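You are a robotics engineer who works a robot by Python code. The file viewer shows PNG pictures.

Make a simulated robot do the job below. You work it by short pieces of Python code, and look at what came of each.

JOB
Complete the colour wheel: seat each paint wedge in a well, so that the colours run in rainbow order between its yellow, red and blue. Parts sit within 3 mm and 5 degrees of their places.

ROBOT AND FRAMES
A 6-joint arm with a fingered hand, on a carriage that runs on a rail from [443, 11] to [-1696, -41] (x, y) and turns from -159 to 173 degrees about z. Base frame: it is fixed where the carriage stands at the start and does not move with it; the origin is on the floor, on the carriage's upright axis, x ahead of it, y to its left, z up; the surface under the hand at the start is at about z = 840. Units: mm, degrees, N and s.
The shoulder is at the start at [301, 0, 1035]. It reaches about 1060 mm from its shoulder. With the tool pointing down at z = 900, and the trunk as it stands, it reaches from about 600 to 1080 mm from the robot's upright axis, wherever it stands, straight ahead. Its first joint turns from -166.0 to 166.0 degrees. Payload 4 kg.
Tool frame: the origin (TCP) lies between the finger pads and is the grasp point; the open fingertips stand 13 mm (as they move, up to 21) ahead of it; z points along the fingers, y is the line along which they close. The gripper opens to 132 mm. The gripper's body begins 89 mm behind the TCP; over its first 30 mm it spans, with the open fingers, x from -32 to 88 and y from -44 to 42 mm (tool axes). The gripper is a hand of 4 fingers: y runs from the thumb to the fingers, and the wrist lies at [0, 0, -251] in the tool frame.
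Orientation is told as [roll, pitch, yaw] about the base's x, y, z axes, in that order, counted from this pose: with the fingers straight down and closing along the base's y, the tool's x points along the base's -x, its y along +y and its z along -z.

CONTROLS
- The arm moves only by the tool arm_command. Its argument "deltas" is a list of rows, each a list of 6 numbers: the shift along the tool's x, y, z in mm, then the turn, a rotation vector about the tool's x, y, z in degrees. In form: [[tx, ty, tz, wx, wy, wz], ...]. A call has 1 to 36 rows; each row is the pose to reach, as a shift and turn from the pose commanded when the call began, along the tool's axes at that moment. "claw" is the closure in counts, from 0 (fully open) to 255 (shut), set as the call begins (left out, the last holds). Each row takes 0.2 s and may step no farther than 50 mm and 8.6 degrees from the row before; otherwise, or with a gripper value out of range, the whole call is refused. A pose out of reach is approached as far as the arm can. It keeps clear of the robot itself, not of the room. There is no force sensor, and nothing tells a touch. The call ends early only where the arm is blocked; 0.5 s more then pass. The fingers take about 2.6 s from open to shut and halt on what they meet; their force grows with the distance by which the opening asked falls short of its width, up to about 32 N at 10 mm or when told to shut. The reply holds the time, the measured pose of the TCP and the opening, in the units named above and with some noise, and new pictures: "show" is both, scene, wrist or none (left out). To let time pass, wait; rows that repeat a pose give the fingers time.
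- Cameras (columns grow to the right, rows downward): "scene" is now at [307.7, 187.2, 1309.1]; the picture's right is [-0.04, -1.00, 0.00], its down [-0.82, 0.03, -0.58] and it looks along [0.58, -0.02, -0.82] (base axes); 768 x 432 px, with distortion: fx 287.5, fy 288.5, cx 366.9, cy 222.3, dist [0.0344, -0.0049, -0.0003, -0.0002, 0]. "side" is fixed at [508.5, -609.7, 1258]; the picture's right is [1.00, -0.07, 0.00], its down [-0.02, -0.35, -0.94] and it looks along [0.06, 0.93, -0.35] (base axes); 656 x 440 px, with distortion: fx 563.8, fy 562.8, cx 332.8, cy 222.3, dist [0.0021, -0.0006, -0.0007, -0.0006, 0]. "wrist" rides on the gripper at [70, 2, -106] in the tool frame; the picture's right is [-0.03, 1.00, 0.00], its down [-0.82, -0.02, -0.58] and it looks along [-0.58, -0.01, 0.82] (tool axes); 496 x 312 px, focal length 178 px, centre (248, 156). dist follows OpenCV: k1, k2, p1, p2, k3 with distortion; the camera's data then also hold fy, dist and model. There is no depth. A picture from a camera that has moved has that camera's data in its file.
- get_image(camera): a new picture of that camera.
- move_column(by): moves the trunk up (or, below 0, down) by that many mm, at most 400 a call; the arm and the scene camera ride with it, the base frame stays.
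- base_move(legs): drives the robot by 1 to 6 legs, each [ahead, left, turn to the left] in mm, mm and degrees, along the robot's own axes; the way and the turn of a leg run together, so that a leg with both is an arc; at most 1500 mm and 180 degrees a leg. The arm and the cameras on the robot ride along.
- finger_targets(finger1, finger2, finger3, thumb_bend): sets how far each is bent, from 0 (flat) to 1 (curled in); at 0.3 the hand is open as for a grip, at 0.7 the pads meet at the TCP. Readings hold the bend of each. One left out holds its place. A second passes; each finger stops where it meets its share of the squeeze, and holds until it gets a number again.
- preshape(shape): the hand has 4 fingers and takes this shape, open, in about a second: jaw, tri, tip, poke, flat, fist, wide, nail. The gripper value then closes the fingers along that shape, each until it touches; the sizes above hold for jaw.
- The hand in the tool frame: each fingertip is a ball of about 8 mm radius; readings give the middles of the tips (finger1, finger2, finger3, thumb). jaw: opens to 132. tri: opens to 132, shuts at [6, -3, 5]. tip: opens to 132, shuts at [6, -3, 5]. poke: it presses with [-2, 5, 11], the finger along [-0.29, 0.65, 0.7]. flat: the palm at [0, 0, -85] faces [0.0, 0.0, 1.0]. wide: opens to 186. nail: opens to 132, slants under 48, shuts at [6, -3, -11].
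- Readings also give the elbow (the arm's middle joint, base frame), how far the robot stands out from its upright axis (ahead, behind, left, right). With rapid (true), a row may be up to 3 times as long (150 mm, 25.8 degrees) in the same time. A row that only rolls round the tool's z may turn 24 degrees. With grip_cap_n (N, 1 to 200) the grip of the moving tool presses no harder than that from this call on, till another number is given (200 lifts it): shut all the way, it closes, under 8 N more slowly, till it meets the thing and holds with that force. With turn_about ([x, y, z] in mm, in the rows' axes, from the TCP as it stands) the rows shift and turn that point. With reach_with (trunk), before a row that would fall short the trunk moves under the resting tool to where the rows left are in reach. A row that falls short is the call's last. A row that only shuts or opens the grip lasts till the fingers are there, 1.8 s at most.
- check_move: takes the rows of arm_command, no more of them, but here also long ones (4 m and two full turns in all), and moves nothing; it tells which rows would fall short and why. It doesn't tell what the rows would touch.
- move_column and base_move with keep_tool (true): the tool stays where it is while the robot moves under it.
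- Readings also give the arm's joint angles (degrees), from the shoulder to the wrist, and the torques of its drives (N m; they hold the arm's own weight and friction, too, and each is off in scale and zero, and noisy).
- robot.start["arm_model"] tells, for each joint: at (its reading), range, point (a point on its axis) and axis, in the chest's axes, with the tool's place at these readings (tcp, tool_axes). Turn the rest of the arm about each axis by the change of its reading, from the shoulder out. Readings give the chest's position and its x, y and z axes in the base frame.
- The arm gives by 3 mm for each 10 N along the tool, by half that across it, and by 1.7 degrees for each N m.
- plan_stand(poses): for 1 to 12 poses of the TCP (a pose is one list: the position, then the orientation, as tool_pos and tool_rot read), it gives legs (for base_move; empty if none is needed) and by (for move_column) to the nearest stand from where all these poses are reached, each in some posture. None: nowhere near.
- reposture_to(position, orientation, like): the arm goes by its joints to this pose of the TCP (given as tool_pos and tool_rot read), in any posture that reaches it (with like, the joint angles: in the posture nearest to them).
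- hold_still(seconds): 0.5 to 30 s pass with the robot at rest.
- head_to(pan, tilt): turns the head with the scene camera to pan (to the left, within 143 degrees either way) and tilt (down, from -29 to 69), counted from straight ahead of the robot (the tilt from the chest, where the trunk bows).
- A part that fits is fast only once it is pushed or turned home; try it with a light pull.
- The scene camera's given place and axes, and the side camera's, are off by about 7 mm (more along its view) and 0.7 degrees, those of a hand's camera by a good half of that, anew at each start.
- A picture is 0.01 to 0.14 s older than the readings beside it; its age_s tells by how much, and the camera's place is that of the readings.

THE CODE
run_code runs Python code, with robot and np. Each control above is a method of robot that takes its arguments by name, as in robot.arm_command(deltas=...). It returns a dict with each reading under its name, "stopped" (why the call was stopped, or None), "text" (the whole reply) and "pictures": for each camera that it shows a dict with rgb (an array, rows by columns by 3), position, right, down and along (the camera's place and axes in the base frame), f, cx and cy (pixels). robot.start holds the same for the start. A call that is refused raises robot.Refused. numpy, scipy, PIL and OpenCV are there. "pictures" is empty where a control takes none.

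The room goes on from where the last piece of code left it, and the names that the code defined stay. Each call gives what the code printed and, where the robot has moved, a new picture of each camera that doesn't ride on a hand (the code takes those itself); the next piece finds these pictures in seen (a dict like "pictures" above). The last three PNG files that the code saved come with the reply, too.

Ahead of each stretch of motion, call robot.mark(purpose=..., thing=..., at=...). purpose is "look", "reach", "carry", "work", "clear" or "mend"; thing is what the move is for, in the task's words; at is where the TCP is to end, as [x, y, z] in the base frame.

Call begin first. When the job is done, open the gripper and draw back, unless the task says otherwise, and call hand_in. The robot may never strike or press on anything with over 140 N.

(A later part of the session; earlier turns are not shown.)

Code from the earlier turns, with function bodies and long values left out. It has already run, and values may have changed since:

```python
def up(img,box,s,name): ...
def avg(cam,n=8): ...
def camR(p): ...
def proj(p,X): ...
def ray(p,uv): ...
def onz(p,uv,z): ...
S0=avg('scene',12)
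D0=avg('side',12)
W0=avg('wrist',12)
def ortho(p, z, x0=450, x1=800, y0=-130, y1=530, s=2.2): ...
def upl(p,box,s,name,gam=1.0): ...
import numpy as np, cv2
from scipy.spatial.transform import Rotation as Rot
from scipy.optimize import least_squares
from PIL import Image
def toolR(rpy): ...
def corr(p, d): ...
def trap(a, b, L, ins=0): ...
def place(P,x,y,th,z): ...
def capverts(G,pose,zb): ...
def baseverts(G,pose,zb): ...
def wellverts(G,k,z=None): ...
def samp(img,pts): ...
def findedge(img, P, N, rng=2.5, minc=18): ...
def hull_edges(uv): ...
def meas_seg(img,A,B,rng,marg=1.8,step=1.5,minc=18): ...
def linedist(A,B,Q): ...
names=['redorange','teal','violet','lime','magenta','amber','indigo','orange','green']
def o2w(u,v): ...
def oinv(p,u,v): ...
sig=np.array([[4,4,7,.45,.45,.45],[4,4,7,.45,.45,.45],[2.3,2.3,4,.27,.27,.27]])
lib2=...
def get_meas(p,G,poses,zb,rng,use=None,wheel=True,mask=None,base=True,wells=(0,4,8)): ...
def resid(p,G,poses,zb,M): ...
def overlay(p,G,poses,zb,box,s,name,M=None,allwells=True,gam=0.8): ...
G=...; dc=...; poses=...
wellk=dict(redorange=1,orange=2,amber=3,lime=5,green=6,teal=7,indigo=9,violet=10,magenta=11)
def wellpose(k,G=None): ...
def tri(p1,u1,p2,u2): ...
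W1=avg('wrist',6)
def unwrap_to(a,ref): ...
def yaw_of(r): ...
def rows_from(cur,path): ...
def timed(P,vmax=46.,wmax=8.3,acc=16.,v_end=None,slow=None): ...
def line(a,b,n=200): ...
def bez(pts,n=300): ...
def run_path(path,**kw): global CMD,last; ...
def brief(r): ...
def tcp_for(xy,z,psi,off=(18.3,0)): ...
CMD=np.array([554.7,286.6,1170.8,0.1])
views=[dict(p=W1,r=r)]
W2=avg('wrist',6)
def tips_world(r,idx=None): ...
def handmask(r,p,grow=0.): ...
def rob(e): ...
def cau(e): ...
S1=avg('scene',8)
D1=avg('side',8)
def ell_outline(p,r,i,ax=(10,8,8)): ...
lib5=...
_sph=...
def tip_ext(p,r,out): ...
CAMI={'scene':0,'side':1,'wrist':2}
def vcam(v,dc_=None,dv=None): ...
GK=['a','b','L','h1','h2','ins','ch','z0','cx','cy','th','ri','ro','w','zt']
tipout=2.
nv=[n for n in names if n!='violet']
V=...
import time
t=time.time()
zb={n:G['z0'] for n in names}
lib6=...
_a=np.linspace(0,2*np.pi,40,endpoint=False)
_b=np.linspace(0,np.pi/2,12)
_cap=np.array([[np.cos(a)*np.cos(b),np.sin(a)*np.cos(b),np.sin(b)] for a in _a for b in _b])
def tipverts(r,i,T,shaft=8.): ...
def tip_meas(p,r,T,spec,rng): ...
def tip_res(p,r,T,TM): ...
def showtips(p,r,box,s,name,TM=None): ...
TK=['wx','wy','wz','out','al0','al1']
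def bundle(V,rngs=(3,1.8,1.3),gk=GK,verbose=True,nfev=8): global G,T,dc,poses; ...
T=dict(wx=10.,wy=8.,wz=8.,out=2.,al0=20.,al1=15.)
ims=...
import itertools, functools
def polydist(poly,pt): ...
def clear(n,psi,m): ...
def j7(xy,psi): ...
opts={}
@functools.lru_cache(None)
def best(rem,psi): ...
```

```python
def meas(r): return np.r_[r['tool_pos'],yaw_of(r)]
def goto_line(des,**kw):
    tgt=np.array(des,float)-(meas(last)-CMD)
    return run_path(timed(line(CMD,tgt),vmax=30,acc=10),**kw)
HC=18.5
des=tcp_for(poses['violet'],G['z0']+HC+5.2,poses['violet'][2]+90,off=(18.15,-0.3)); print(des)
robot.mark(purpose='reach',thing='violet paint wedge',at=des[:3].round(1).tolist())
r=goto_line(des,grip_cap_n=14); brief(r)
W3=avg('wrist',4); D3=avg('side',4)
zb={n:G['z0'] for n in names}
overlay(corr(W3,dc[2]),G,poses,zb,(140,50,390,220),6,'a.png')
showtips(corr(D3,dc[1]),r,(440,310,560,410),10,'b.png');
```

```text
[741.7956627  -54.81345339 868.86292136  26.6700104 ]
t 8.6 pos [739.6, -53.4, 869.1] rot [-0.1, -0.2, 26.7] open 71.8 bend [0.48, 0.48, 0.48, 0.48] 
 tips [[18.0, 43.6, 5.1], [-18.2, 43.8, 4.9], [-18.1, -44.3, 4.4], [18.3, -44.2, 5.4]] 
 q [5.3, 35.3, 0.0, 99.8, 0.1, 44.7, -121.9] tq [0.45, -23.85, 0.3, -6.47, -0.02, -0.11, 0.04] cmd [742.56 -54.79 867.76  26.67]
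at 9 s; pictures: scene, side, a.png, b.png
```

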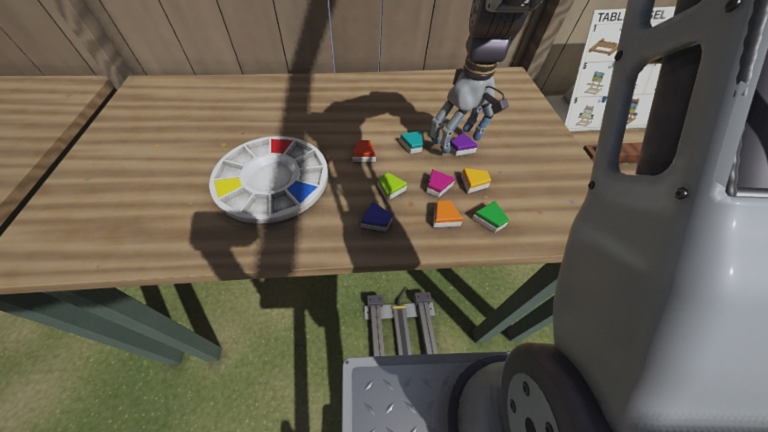

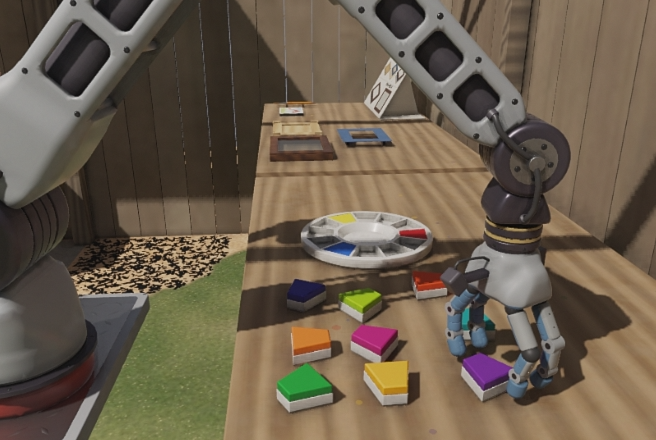

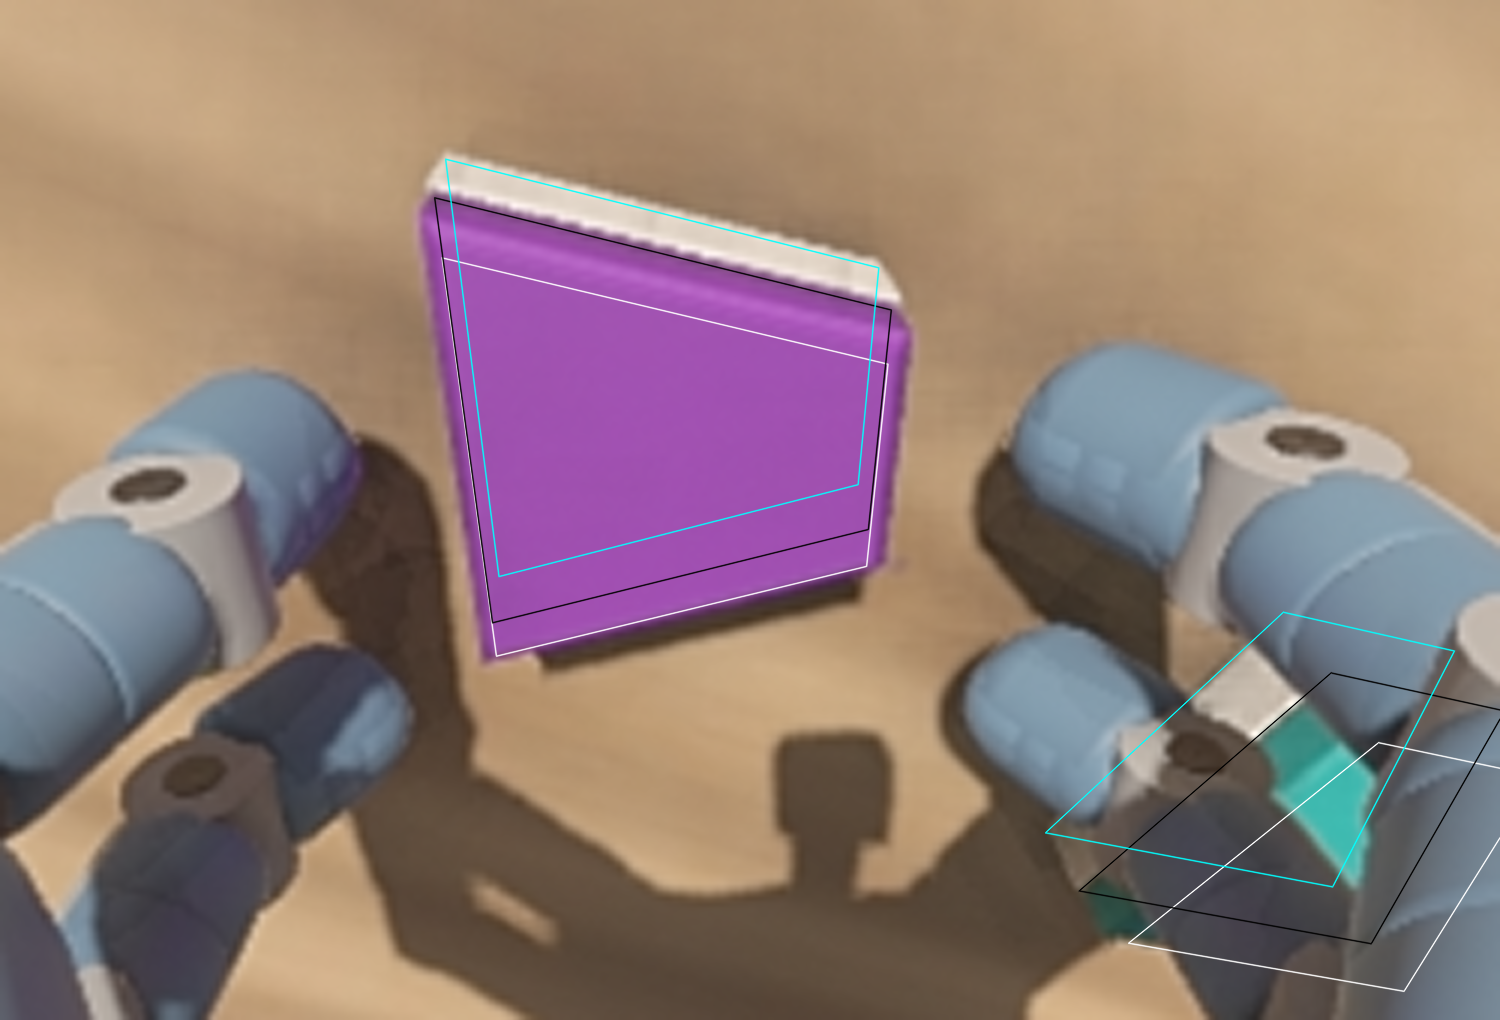

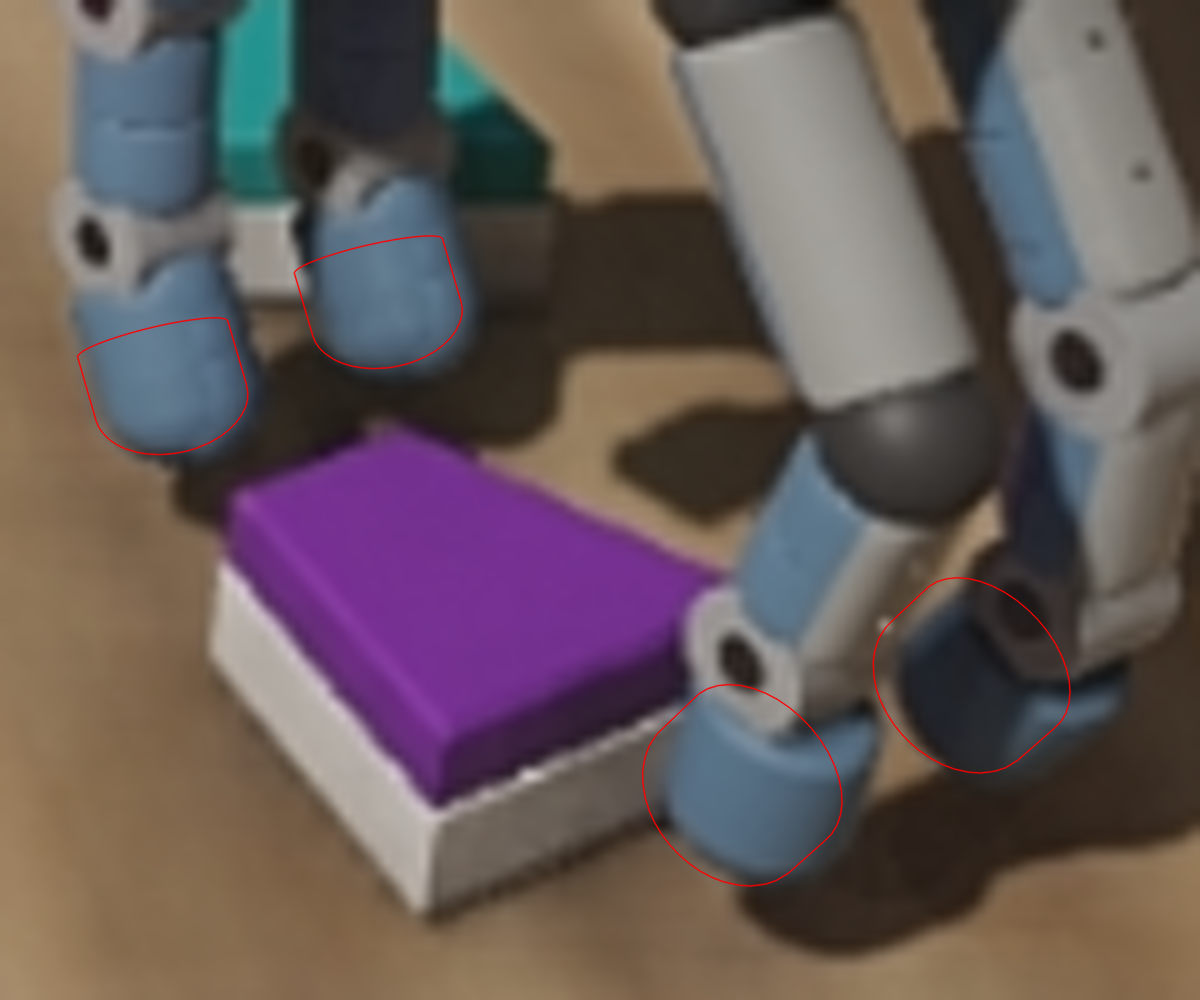

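```python
def mount(v):
    R=toolR(v['r']['tool_rot']); return R.T@(v['p']['position']-np.array(v['r']['tool_pos'])), camR(v['p'])@R
for v in (V[2],V[3],V[5],dict(p=W3,r=r)): m=mount(v); print(m[0].round(2),m[1].round(4).ravel())
for i in range(4):
    q=robot.get_image(camera='wrist')['pictures']['wrist']; print(q['position'],q['along'],q['right']); time.sleep(0.3)
print(W3['position'],W3['along'])
upl(W3,(200,65,300,170),11,'a.png',1.0)
```

```text
[  70.7    2.3 -103.2] [-2.480e-02  9.997e-01  3.000e-04 -8.160e-01 -2.000e-02 -5.778e-01
 -5.776e-01 -1.460e-02  8.162e-01]
[  70.4     1.52 -105.9 ] [-0.0254  0.9997 -0.0012 -0.8162 -0.0214 -0.5774 -0.5772 -0.0137  0.8165]
[  69.84    1.95 -106.44] [-2.710e-02  9.996e-01  1.000e-04 -8.171e-01 -2.200e-02 -5.760e-01
 -5.758e-01 -1.570e-02  8.174e-01]
[  68.95    0.65 -104.94] [-0.0261  0.9997 -0.0014 -0.817  -0.0222 -0.5762 -0.576  -0.0139  0.8173]
[677.3 -83.8 973.8] [ 0.524   0.2464 -0.8153] [-4.258e-01  9.048e-01 -3.000e-04]
[677.3 -83.8 973.8] [ 0.524   0.2464 -0.8153] [-4.258e-01  9.048e-01 -3.000e-04]
[677.3 -83.8 973.8] [ 0.524   0.2464 -0.8153] [-4.258e-01  9.048e-01 -3.000e-04]
[677.3 -83.8 973.8] [ 0.524   0.2464 -0.8153] [-4.258e-01  9.048e-01 -3.000e-04]
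[677.3 -83.8 973.8] [ 0.524   0.2464 -0.8153]
at 9 s; pictures: a.png
```

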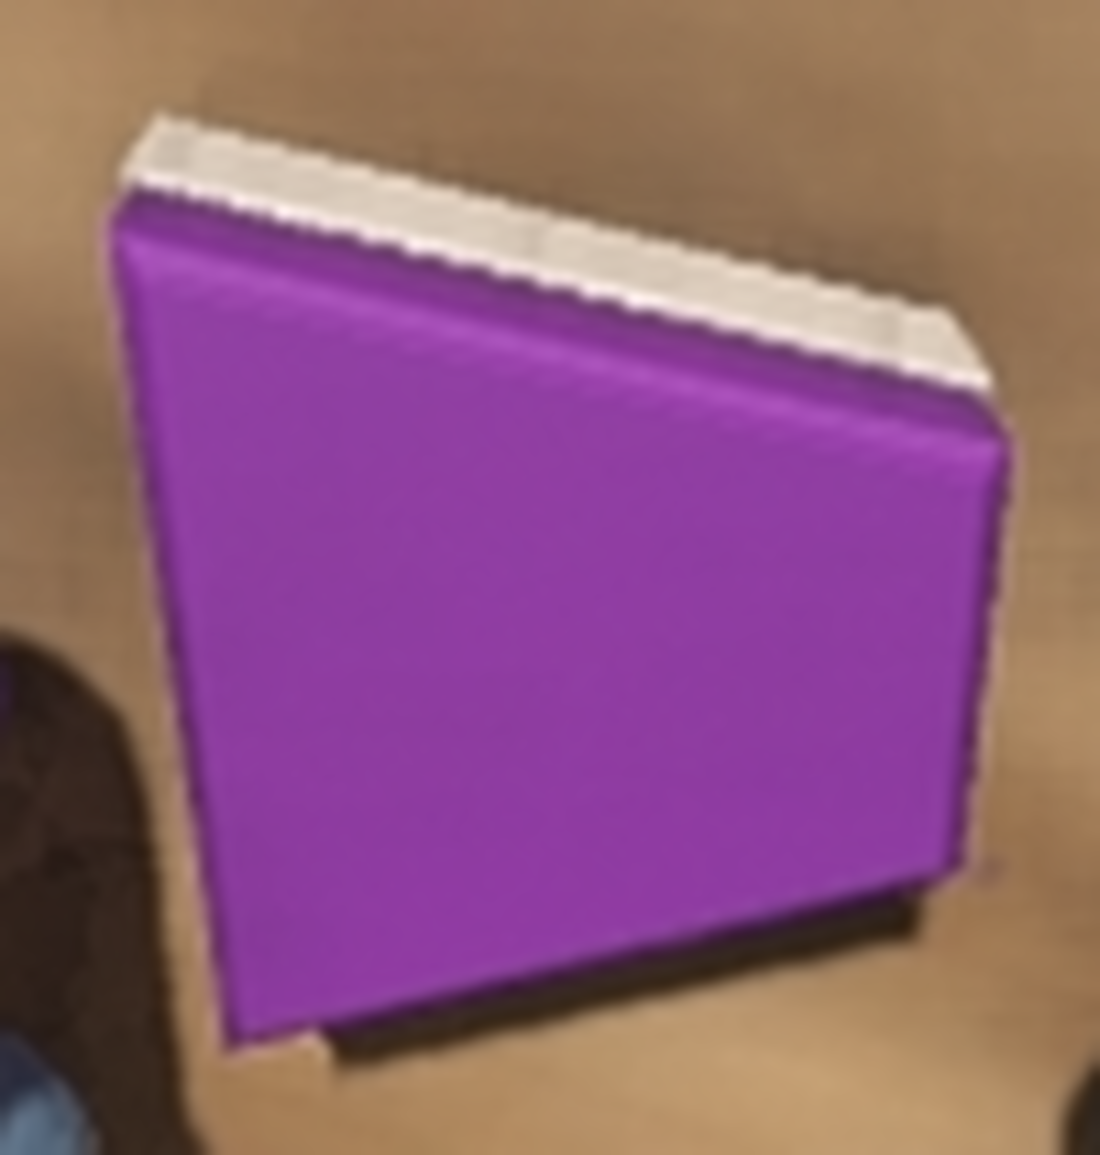

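```python
ms=[mount(v) for v in (V[2],V[3],V[5],dict(p=W3,r=r))]
MR=np.mean([m[1] for m in ms],0); u_,s_,vt_=np.linalg.svd(MR); MR=u_@vt_; MP=np.array([70.,2.,-106.])
lib7=r'''
def ideal_tips(r):
    t=np.array(r['fingertips'],float); o=t.copy(); o[:,0]=[18,-18,-18,18]; o[:,2]=5; return o
def mkstate(cmd,r,sd=0.5):
    return dict(cmd=np.array(cmd,float),tips=ideal_tips(r),r0=r,dv=np.zeros(6),sd=sd)
def st_r(st,dv=None):
    dv=st['dv'] if dv is None else dv
    return dict(tool_pos=st['cmd'][:3]+dv[:3],tool_rot=np.array([0,0,st['cmd'][3]]),R=Rot.from_rotvec(np.radians(dv[3:])).as_matrix()@toolR([0,0,st['cmd'][3]]),fingertips=st['tips'])
def wcam(p,rr,d):
    q=dict(p); q['position']=rr['tool_pos']+rr['R']@MP; q['right'],q['down'],q['along']=MR@rr['R'].T
    return corr(q,d)
def tipverts(r,i,T,shaft=8.):
    t=np.array(r['fingertips'][i],float); sy=np.sign(t[1]); al=np.radians(T['al0']+T['al1']*(74-abs(t[1]))/30)
    P=_cap*[T['wx'],T['wy'],T['wz']]; ring=P[::12].copy(); ring[:,2]=-shaft; P=np.r_[P,ring]
    yy=P[:,1]*np.cos(al)+P[:,2]*np.sin(al); zz=-P[:,1]*np.sin(al)+P[:,2]*np.cos(al)
    low=np.hypot(T['wy']*np.sin(al),T['wz']*np.cos(al))
    Q=np.c_[t[0]+P[:,0],t[1]+sy*T['out']-sy*yy,t[2]+zz+(8-low)]
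    return np.array(r['tool_pos'])+Q@r['R'].T
def vcam(v,d=None,dvs=None,dv=None):
    d=dc if d is None else d
    if v['cam']=='wrist': return wcam(v['p'],st_r(v['st'],dvs),d[2])
    p=corr(v['p'],d[CAMI[v['cam']]])
    if v['cam']=='scene': p=corr(p,v.setdefault('dv',np.zeros(6)) if dv is None else dv)
    return p
def resid(p,G,poses,zb,M,bias=(0,0,0)):
    out=[]; cache={}
    for kind,n,i,j,Q in M:
        if (kind,n) not in cache:
            V_=capverts(G,poses[n],zb[n]) if kind=='cap' else baseverts(G,poses[n],zb[n]) if kind=='base' else wellverts(G,n)
            cache[kind,n]=proj(p,V_)
        uv=cache[kind,n]; sg=-np.sign(linedist(uv[i],uv[j],uv.mean(0)))
        out.append(sg*linedist(uv[i],uv[j],Q)-bias[{'cap':0,'base':1,'well':2}[kind]])
    return np.concatenate(out) if out else np.zeros(0)
def bundle(V,rngs=(3,1.8,1.3),gk=GK,verbose=True,nfev=8):
    global dc,G,poses,T,BI
    STS=[]
    for v in V:
        if not any(v['st'] is s for s in STS): STS.append(v['st'])
    si=[[v['st'] is s for s in STS].index(True) for v in V]
    sc=[i for i,v in enumerate(V) if v['cam']=='scene']
    for rng in rngs:
        zb={n:G['z0'] for n in poses}
        for v in V:
            p=vcam(v); rr=st_r(v['st'])
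            if v['cam']=='wrist' and 'mask' not in v: v['mask']=handmask(rr,p,0.)
            ps={n:poses[n] for n in v['names']}
            v['M']=get_meas(p,G,ps,zb,rng*(1.5 if v['cam']=='wrist' and rng>2 else 1),mask=v.get('mask'),use=v.get('use'),wheel=v.get('wheel',True),wells=v.get('wells',(0,4,8)))
            if 'tspec' in v: v['TM']=tip_meas(p,rr,T,v['tspec'],max(rng,1.8))
        ng=len(gk); o=18+ng; nsh=o+33+9
        def un(x):
            g=dict(G); g.update(zip(gk,x[18:o])); loc=x[nsh:].reshape(-1,6)
            return x[:18].reshape(3,6),g,dict(zip(names,x[o:o+27].reshape(9,3))),dict(zip(TK,x[o+27:o+33])),x[o+33:nsh].reshape(3,3),loc[:len(STS)],loc[len(STS):]
        def fv(i,d,g,ps,t,bi,ds,dsc):
            v=V[i]; zb={n:g['z0'] for n in names}; p=vcam(v,d,ds[si[i]],dsc[sc.index(i)] if i in sc else None)
            r=[cau(resid(p,g,ps,zb,v['M'],bi[CAMI[v['cam']]])/0.3)*0.4]
            if 'TM' in v: r.append(cau(tip_res(p,st_r(v['st'],ds[si[i]]),t,v['TM'])/0.4)*0.4)
            return np.concatenate(r)
        def pri(d,g,ps,t,bi,ds,dsc):
            return np.r_[(d/sig).ravel(),(g['ch']-1.5)/0.5,(g['ins']-.3)/0.5,np.concatenate([(ps[n]-poses[n])/30 for n in names]),(t['al0']-20)/20,(t['al1']-15)/10,bi.ravel()/0.3,
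               np.concatenate([ds[k]/([s['sd']]*3+[.15,.15,.1]) for k,s in enumerate(STS)]),(dsc/[1,1,1,.1,.1,.1]).ravel()]
        def f(x):
            a=un(x); return np.r_[np.concatenate([fv(i,*a) for i in range(len(V))]),pri(*a)]
        def jac(x):
            a=un(x); f0=[fv(i,*a) for i in range(len(V))]; p0=pri(*a); ls=np.cumsum([0]+[len(q) for q in f0]); J=np.zeros((ls[-1]+len(p0),len(x))); h=1e-4
            for k in range(len(x)):
                y=x.copy(); y[k]+=h; a=un(y); J[ls[-1]:,k]=(pri(*a)-p0)/h
                if k<18: idx=[i for i,v in enumerate(V) if CAMI[v['cam']]==k//6]
                elif k<nsh: idx=range(len(V))
                else:
                    b=(k-nsh)//6; idx=[i for i in range(len(V)) if si[i]==b] if b<len(STS) else [sc[b-len(STS)]]
                for i in idx: J[ls[i]:ls[i+1],k]=(fv(i,*a)-f0[i])/h
            return J
        x0=np.r_[dc.ravel(),[G[k] for k in gk],np.concatenate([poses[n] for n in names]),[T[k] for k in TK],BI.ravel(),np.concatenate([s['dv'] for s in STS]+[V[i]['dv'] for i in sc])]
        s=least_squares(f,x0,jac=jac,x_scale='jac',max_nfev=nfev)
        dc,G,poses,T,BI,ds,dsc=un(s.x)
        for st,d in zip(STS,ds): st['dv']=d
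        for i,d in zip(sc,dsc): V[i]['dv']=d
    if verbose:
        C=np.linalg.pinv(s.jac.T@s.jac); sd=np.sqrt(np.diag(C))
        print('dc',dc.round(2)); print('sd wrist',sd[12:18].round(2)); print({k:(round(float(G[k]),2),round(float(sd[18+i]),2)) for i,k in enumerate(gk)},{k:round(float(T[k]),2) for k in TK},BI.round(2))
        for st in STS: print('state',st['cmd'].round(1),st['dv'].round(2))
        zb={n:G['z0'] for n in names}
        print([(v['cam'],np.median(np.abs(resid(vcam(v),G,poses,zb,v['M'],BI[CAMI[v['cam']]]))).round(2)) for v in V])
'''
exec(lib7); BI=np.zeros((3,3))
st0=mkstate([554.5,286.3,1170.3,0],robot.start,1.); st1=mkstate([554.7,286.6,1170.8,.1],views[0]['r']); st2=mkstate([741.27,-53.87,950,26.7],views[1]['r']); st3=mkstate(CMD,r)
for v,s_ in zip(V,(st0,st0,st0,st1,st2,st2,st2)): v['st']=s_; v.pop('mask',None)
V.append(dict(cam='wrist',p=W3,st=st3,names=names,use=['violet'],wheel=False))
V.append(dict(cam='side',p=D3,st=st3,names=names,use=['green','amber','orange','magenta','lime','indigo'],tspec=[(0,10,170),(1,10,150),(3,60,180)]))
dc[2]=[-4.1,0,1.5,0,-.1,0]
t=time.time(); bundle(V,rngs=(3,2,1.4)); print(time.time()-t)
for n in names: print(n,poses[n].round(1))
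rr=st_r(st3); print('violet in tool',rr['R'].T@(np.r_[poses['violet'][:2],G['z0']]-rr['tool_pos']))
zb={n:G['z0'] for n in names}
overlay(vcam(V[7]),G,poses,zb,(140,50,390,220),6,'a.png',M=V[7]['M'])
showtips(vcam(V[8]),rr,(440,310,560,410),10,'b.png',V[8]['TM']);
```

```text
dc [[-0.38 -2.25  0.05  0.38  0.36 -0.08]
 [ 0.73  2.67  3.17  0.02  0.01 -0.15]
 [-4.43 -0.44  3.07  0.09 -0.02  0.07]]
sd wrist [0.27 0.38 0.49 0.11 0.09 0.08]
{'a': (27.0, 0.31), 'b': (13.99, 0.19), 'L': (48.8, 0.45), 'h1': (12.77, 0.31), 'h2': (24.0, 0.43), 'ins': (0.62, 0.22), 'ch': (2.17, 0.34), 'z0': (843.6, 0.57), 'cx': (641.1, 0.71), 'cy': (376.79, 0.65), 'th': (-6.28, 0.11), 'ri': (62.02, 0.36), 'ro': (112.17, 0.36), 'w': (2.11, 0.31), 'zt': (861.91, 0.55)} {'wx': 9.59, 'wy': 9.82, 'wz': 7.37, 'out': 1.77, 'al0': 3.67, 'al1': 18.0} [[-0.11  0.13 -0.22]
 [ 0.03  0.3  -0.21]
 [-0.1   0.48 -0.23]]
state [ 554.5  286.3 1170.3    0. ] [ 0.3  -0.64  0.24 -0.06  0.03  0.01]
state [5.5470e+02 2.8660e+02 1.1708e+03 1.0000e-01] [ 0.22  0.34 -0.06 -0.04 -0.03  0.04]
state [741.3 -53.9 950.   26.7] [ 0.03 -0.47 -0.21  0.   -0.01  0.01]
state [742.6 -54.8 867.8  26.7] [-0.36  0.29  0.24 -0.01  0.    0.02]
numpy/_core/fromnumeric.py:3860: RuntimeWarning: Mean of empty slice.
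  return _methods._mean(a, axis=axis, dtype=dtype,
numpy/_core/_methods.py:144: RuntimeWarning: invalid value encountered in scalar divide
  ret = ret.dtype.type(ret / rcount)
[('scene', np.float64(0.13)), ('side', np.float64(0.11)), ('wrist', np.float64(0.16)), ('wrist', np.float64(0.15)), ('scene', np.float64(0.14)), ('wrist', np.float64(0.21)), ('side', np.float64(0.11)), ('wrist', np.float64(nan)), ('side', np.float64(0.12))]
41.56003761291504
redorange [715.5 169.9 177.3]
teal [741.1  48.9  11.2]
violet [726.5 -63.7 -63.4]
lime [ 603.7  117.1 -145.4]
magenta [603.8  13.1 -32.9]
amber [613.2 -72.1  93.2]
indigo [516.5 147.5  61.8]
orange [ 523.8   13.4 -177.4]
green [511.1 -77.3  30.5]
violet in tool [18.14096722 -1.17863935 24.4030844 ]
at 9 s; pictures: a.png, b.png
```

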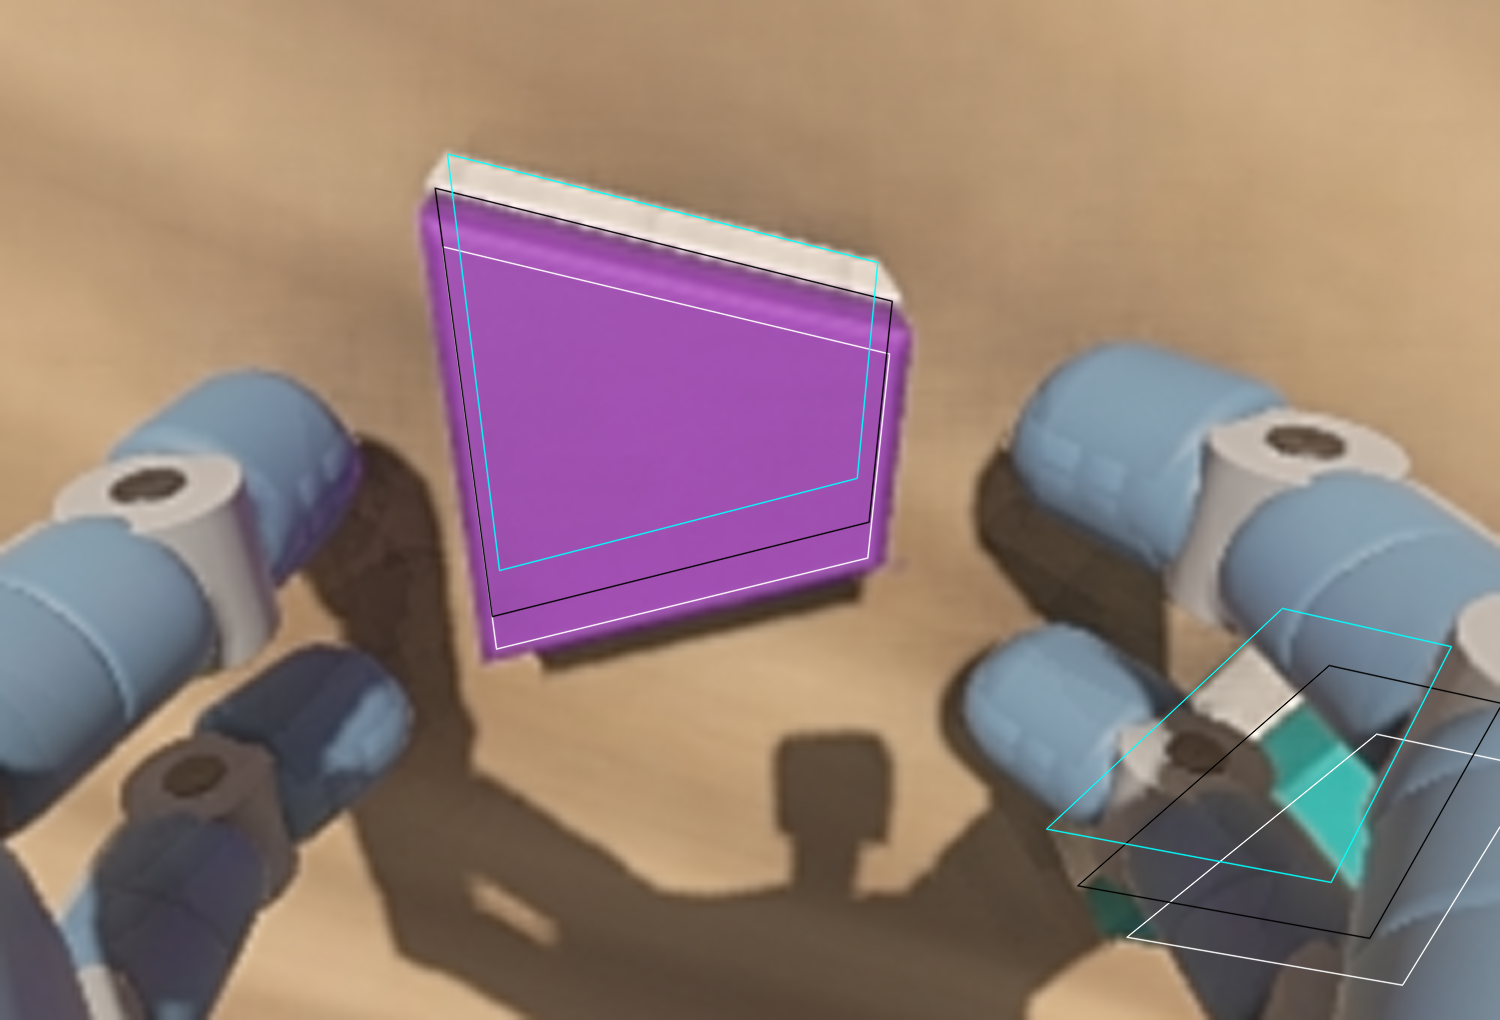

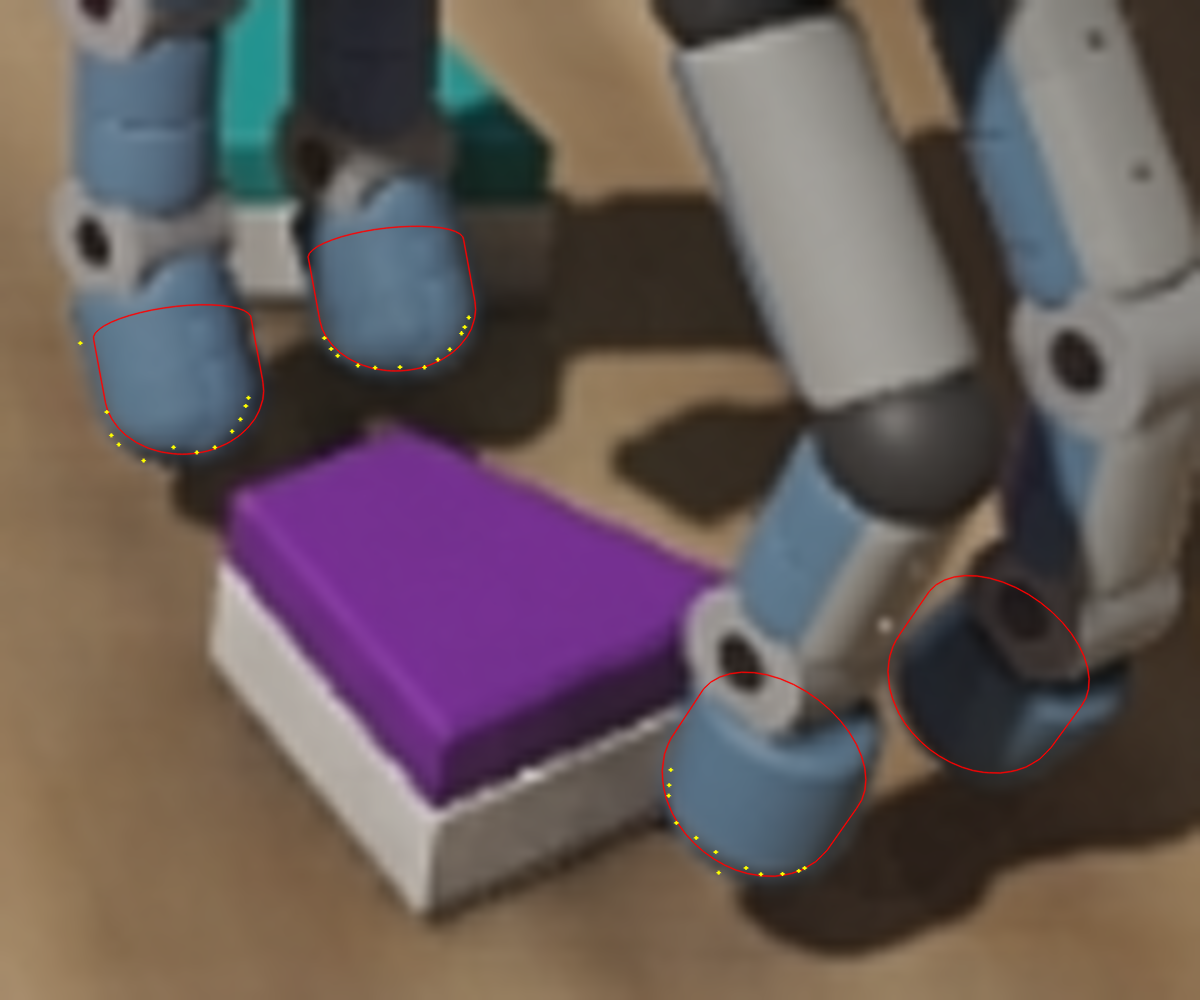

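```python
src=lib2.replace("for n in poses}\n    def free","for n in poses if ((baseverts(G,poses[n],zb[n]+12)-p['position'])@p['along']).min()>25}\n    def free").replace("for m in poses:\n            if m!=n","for m in hulls:\n            if m!=n")
src=src[:src.index('def resid')]; exec(src); lib2b=src
t=time.time(); bundle(V,rngs=(2.5,1.5,1.3)); print(time.time()-t)
for n in names: print(n,poses[n].round(1))
rr=st_r(st3); print('violet in tool',rr['R'].T@(np.r_[poses['violet'][:2],G['z0']]-rr['tool_pos']))
zb={n:G['z0'] for n in names}
overlay(vcam(V[7]),G,poses,zb,(140,50,390,220),6,'a.png',M=V[7]['M'])
```

```text
dc [[-0.67 -2.43  0.54  0.39  0.39 -0.05]
 [ 0.8   2.6   3.62  0.03  0.02 -0.13]
 [-4.46 -0.6   3.38  0.06 -0.02  0.1 ]]
sd wrist [0.26 0.37 0.44 0.11 0.09 0.07]
{'a': (27.09, 0.25), 'b': (14.04, 0.16), 'L': (48.89, 0.38), 'h1': (12.72, 0.3), 'h2': (24.0, 0.42), 'ins': (0.6, 0.17), 'ch': (2.14, 0.34), 'z0': (843.74, 0.55), 'cx': (641.29, 0.7), 'cy': (376.53, 0.6), 'th': (-6.31, 0.11), 'ri': (61.95, 0.36), 'ro': (112.05, 0.35), 'w': (2.11, 0.31), 'zt': (862.2, 0.53)} {'wx': 9.62, 'wy': 9.91, 'wz': 7.37, 'out': 1.73, 'al0': 2.35, 'al1': 19.11} [[-0.15  0.1  -0.22]
 [-0.04  0.27 -0.21]
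 [-0.1   0.4  -0.23]]
state [ 554.5  286.3 1170.3    0. ] [ 0.4  -0.66  0.3  -0.09  0.03  0.01]
state [5.5470e+02 2.8660e+02 1.1708e+03 1.0000e-01] [ 0.22  0.23  0.03 -0.05 -0.04  0.05]
state [741.3 -53.9 950.   26.7] [ 0.03 -0.42 -0.05  0.04  0.02  0.01]
state [742.6 -54.8 867.8  26.7] [-0.39  0.34 -0.03  0.01 -0.01  0.02]
[('scene', np.float64(0.13)), ('side', np.float64(0.12)), ('wrist', np.float64(0.16)), ('wrist', np.float64(0.14)), ('scene', np.float64(0.14)), ('wrist', np.float64(0.19)), ('side', np.float64(0.12)), ('wrist', np.float64(0.1)), ('side', np.float64(0.12))]
38.388166189193726
redorange [715.6 169.9 177.3]
teal [741.2  49.   11.1]
violet [726.6 -63.5 -63.4]
lime [ 603.9  117.4 -145.4]
magenta [603.9  13.3 -32.9]
amber [613.3 -71.8  93.1]
indigo [516.8 147.8  61.8]
orange [ 524.    13.7 -177.5]
green [511.3 -77.   30.4]
violet in tool [17.99834539 -1.10743037 23.98330492]
at 9 s; pictures: a.png
```

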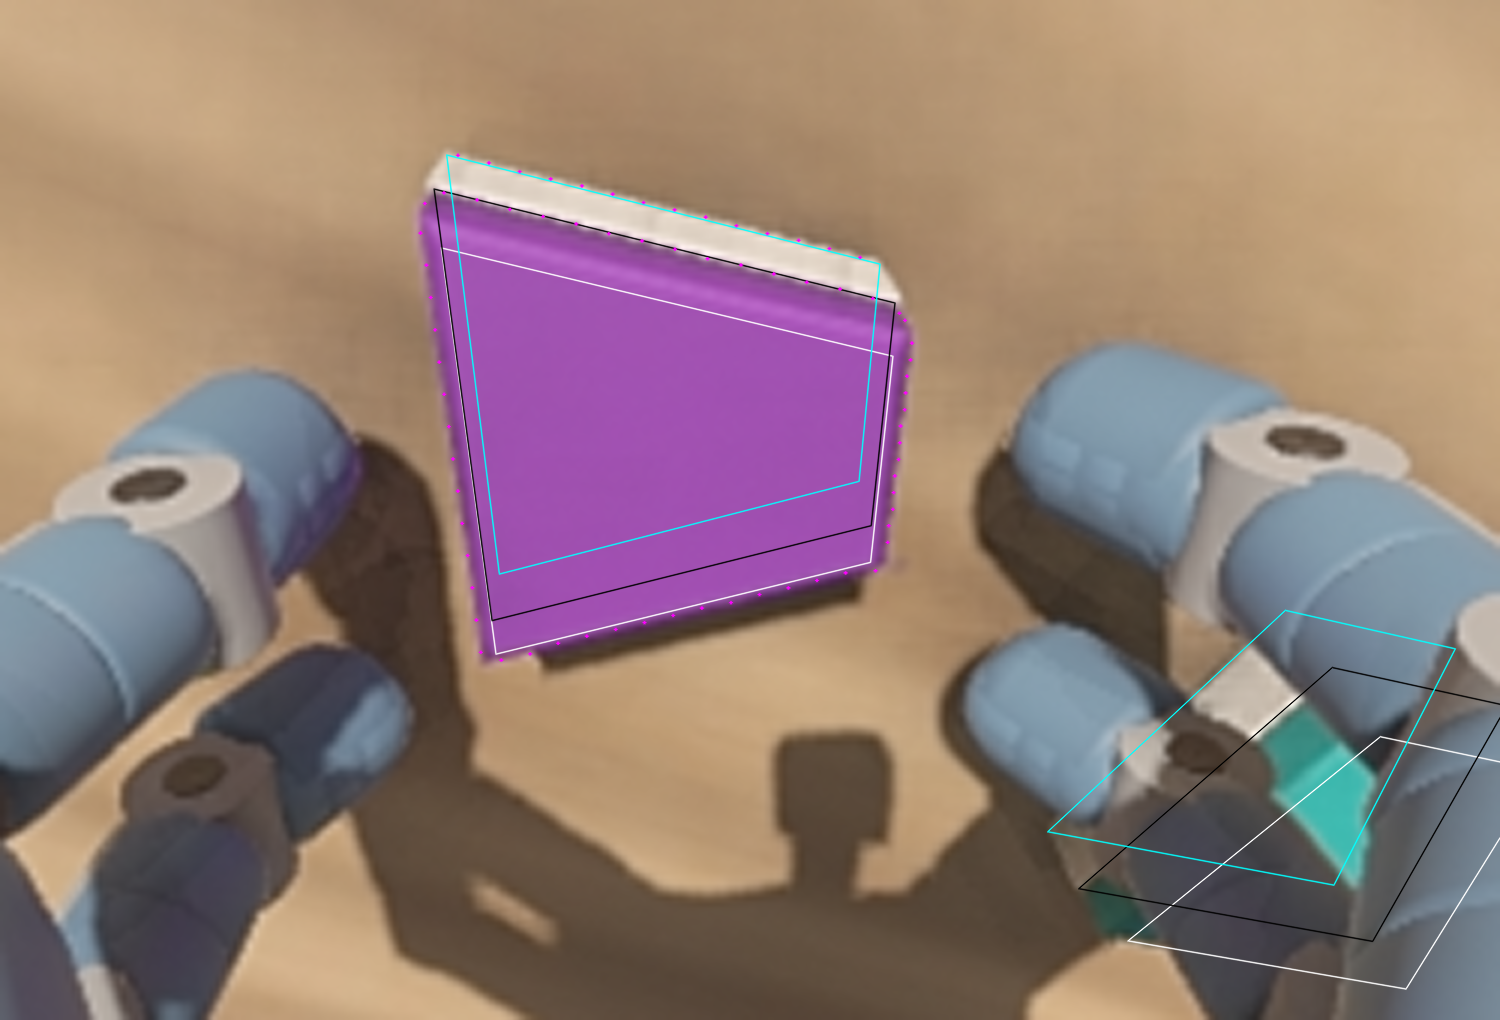

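```python
r=robot.finger_targets(finger1=0.62,thumb_bend=0.62); last=r; brief(r); print(r['stopped'])
W4=avg('wrist',4); D4=avg('side',4)
overlay(wcam(W4,st_r(st3),dc[2]),G,poses,zb,(140,50,390,220),6,'a.png')
upl(D4,(440,310,560,410),10,'b.png',0.8)
```

```text
t 9.9 pos [741.7, -53.9, 868.8] rot [0.0, -0.2, 26.7] open 43.8 bend [0.51, 0.48, 0.48, 0.63] 
 tips [[17.7, 39.5, 6.3], [-18.2, 43.8, 4.9], [-18.1, -44.3, 4.4], [17.9, -20.2, 5.3]] 
 q [5.3, 35.3, 0.0, 99.8, 0.1, 44.9, -122.0] tq [0.24, -22.05, 0.2, -6.23, 0.15, 0.07, 0.0] cmd [742.56 -54.79 867.76  26.67]
None
at 10 s; pictures: scene, side, a.png, b.png
```

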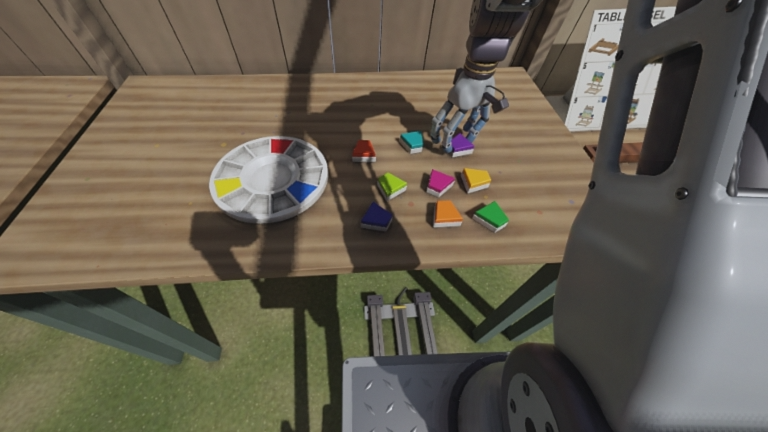

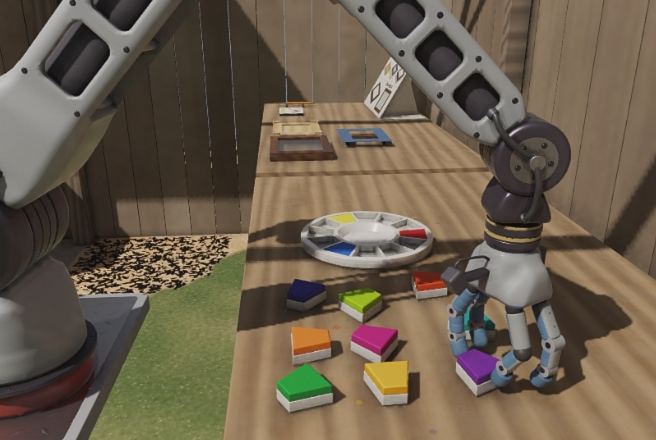

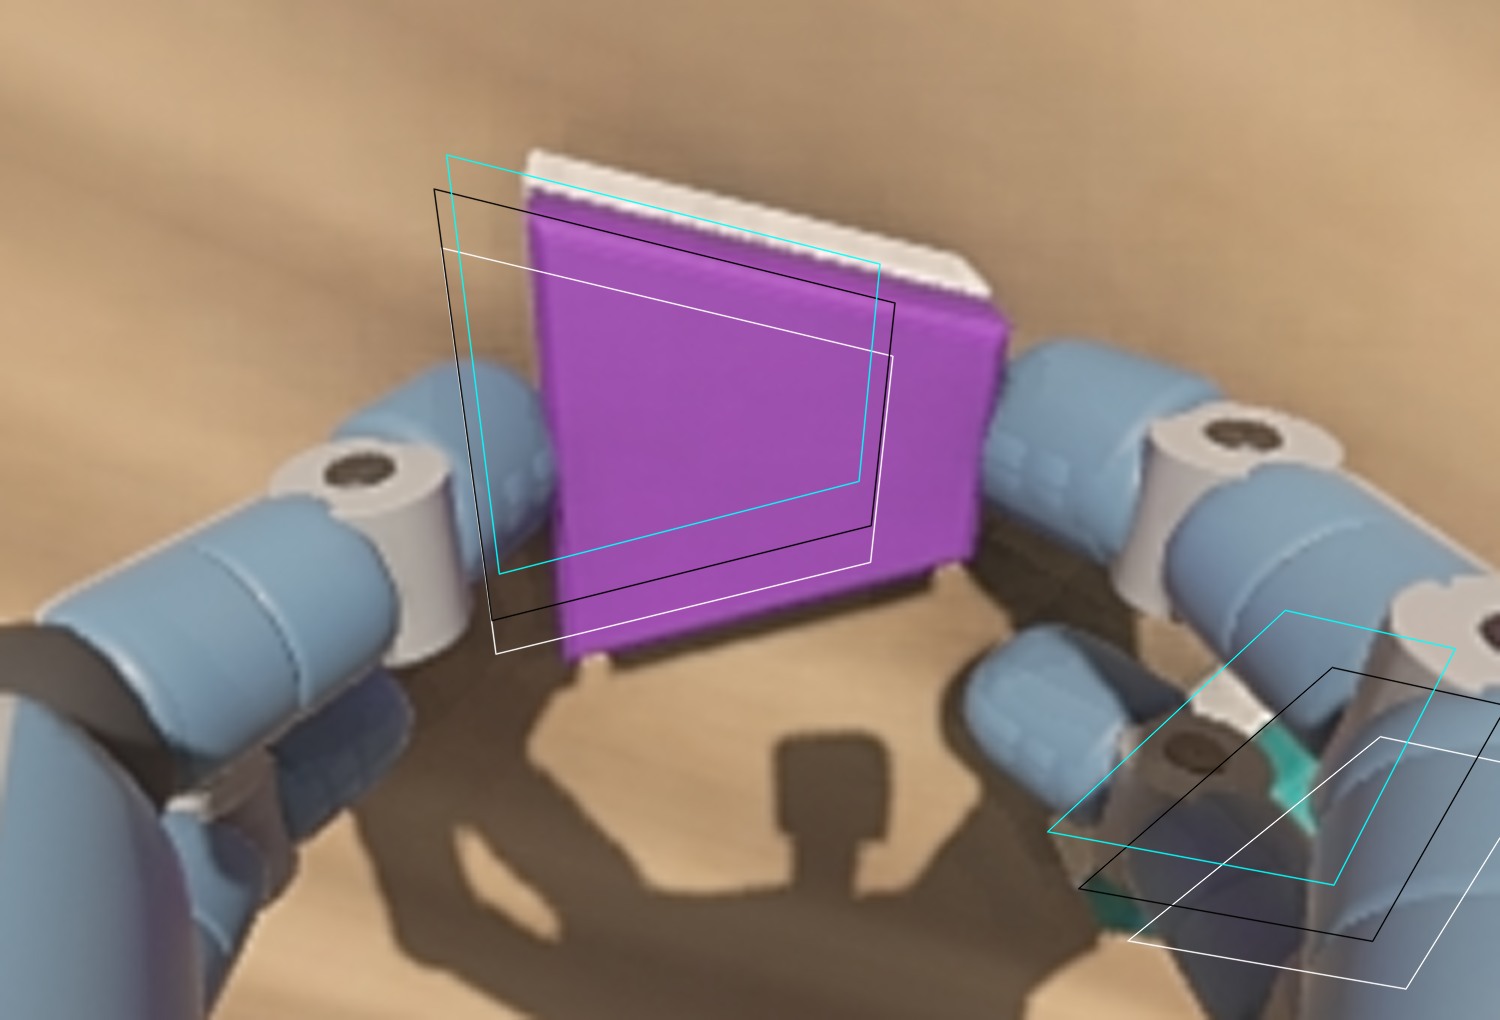

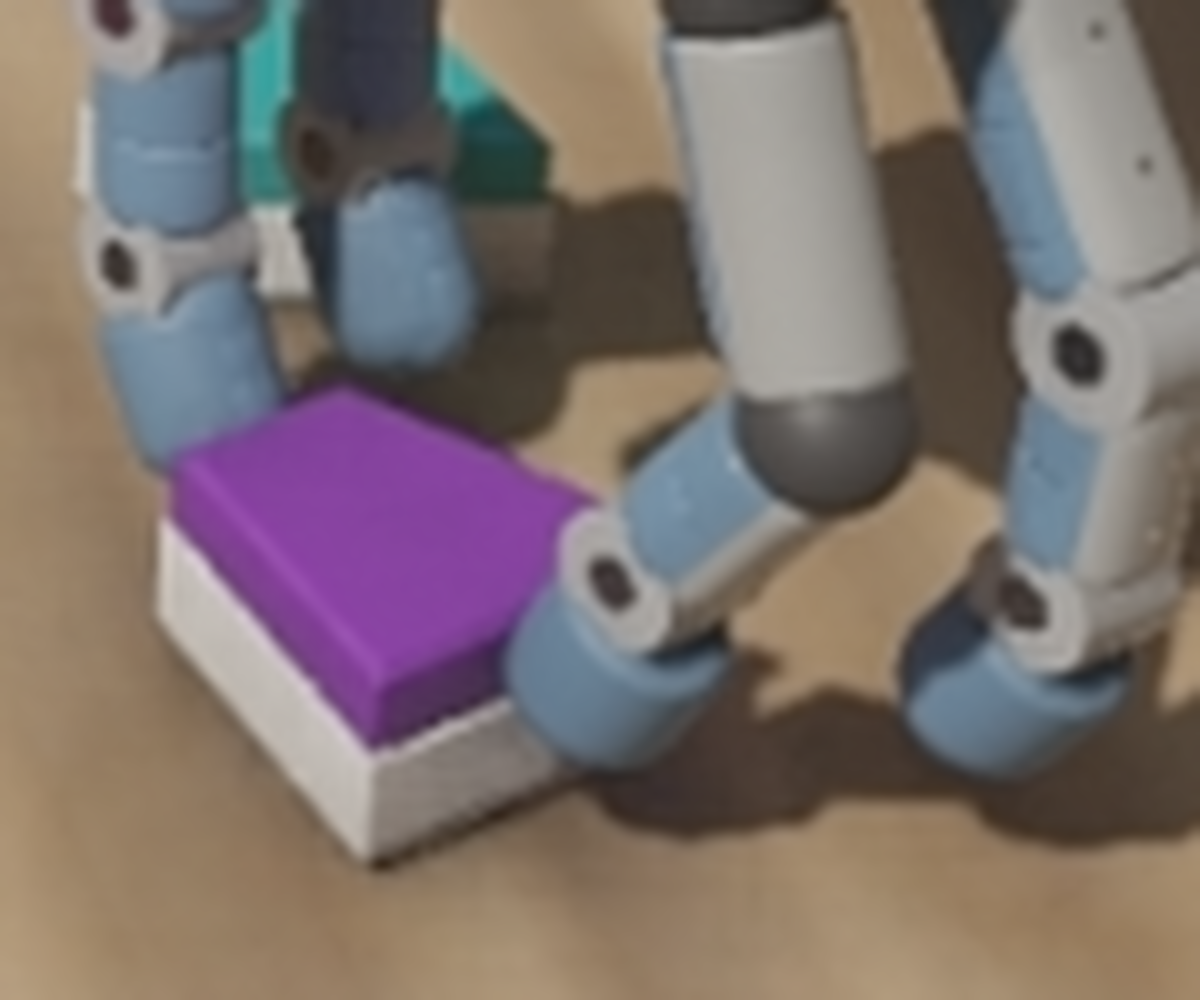

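```python
robot.mark(purpose='carry',thing='violet paint wedge',at=[693,297,874])
r=run_path(timed(line(CMD,CMD+[0,0,50,0]),vmax=25,acc=10)); brief(r)
W5=avg('wrist',4); D5=avg('side',4); st5=mkstate(CMD,r)
upl(W5,(140,50,390,220),6,'a.png',0.9)
upl(D5,(440,280,560,400),10,'b.png',0.8)
```

```text
t 11.1 pos [741.2, -51.8, 918.9] rot [-0.1, -0.3, 26.7] open 43.8 bend [0.5, 0.48, 0.48, 0.63] 
 tips [[17.7, 41.1, 6.9], [-18.2, 43.8, 4.9], [-18.1, -44.3, 4.4], [18.3, -18.4, 5.1]] 
 q [5.2, 31.3, 0.0, 97.9, 0.1, 50.7, -121.8] tq [0.04, -22.32, 0.25, -7.55, 0.01, 0.05, 0.07] cmd [742.56 -54.79 917.76  26.67]
at 11 s; pictures: scene, side, a.png, b.png
```

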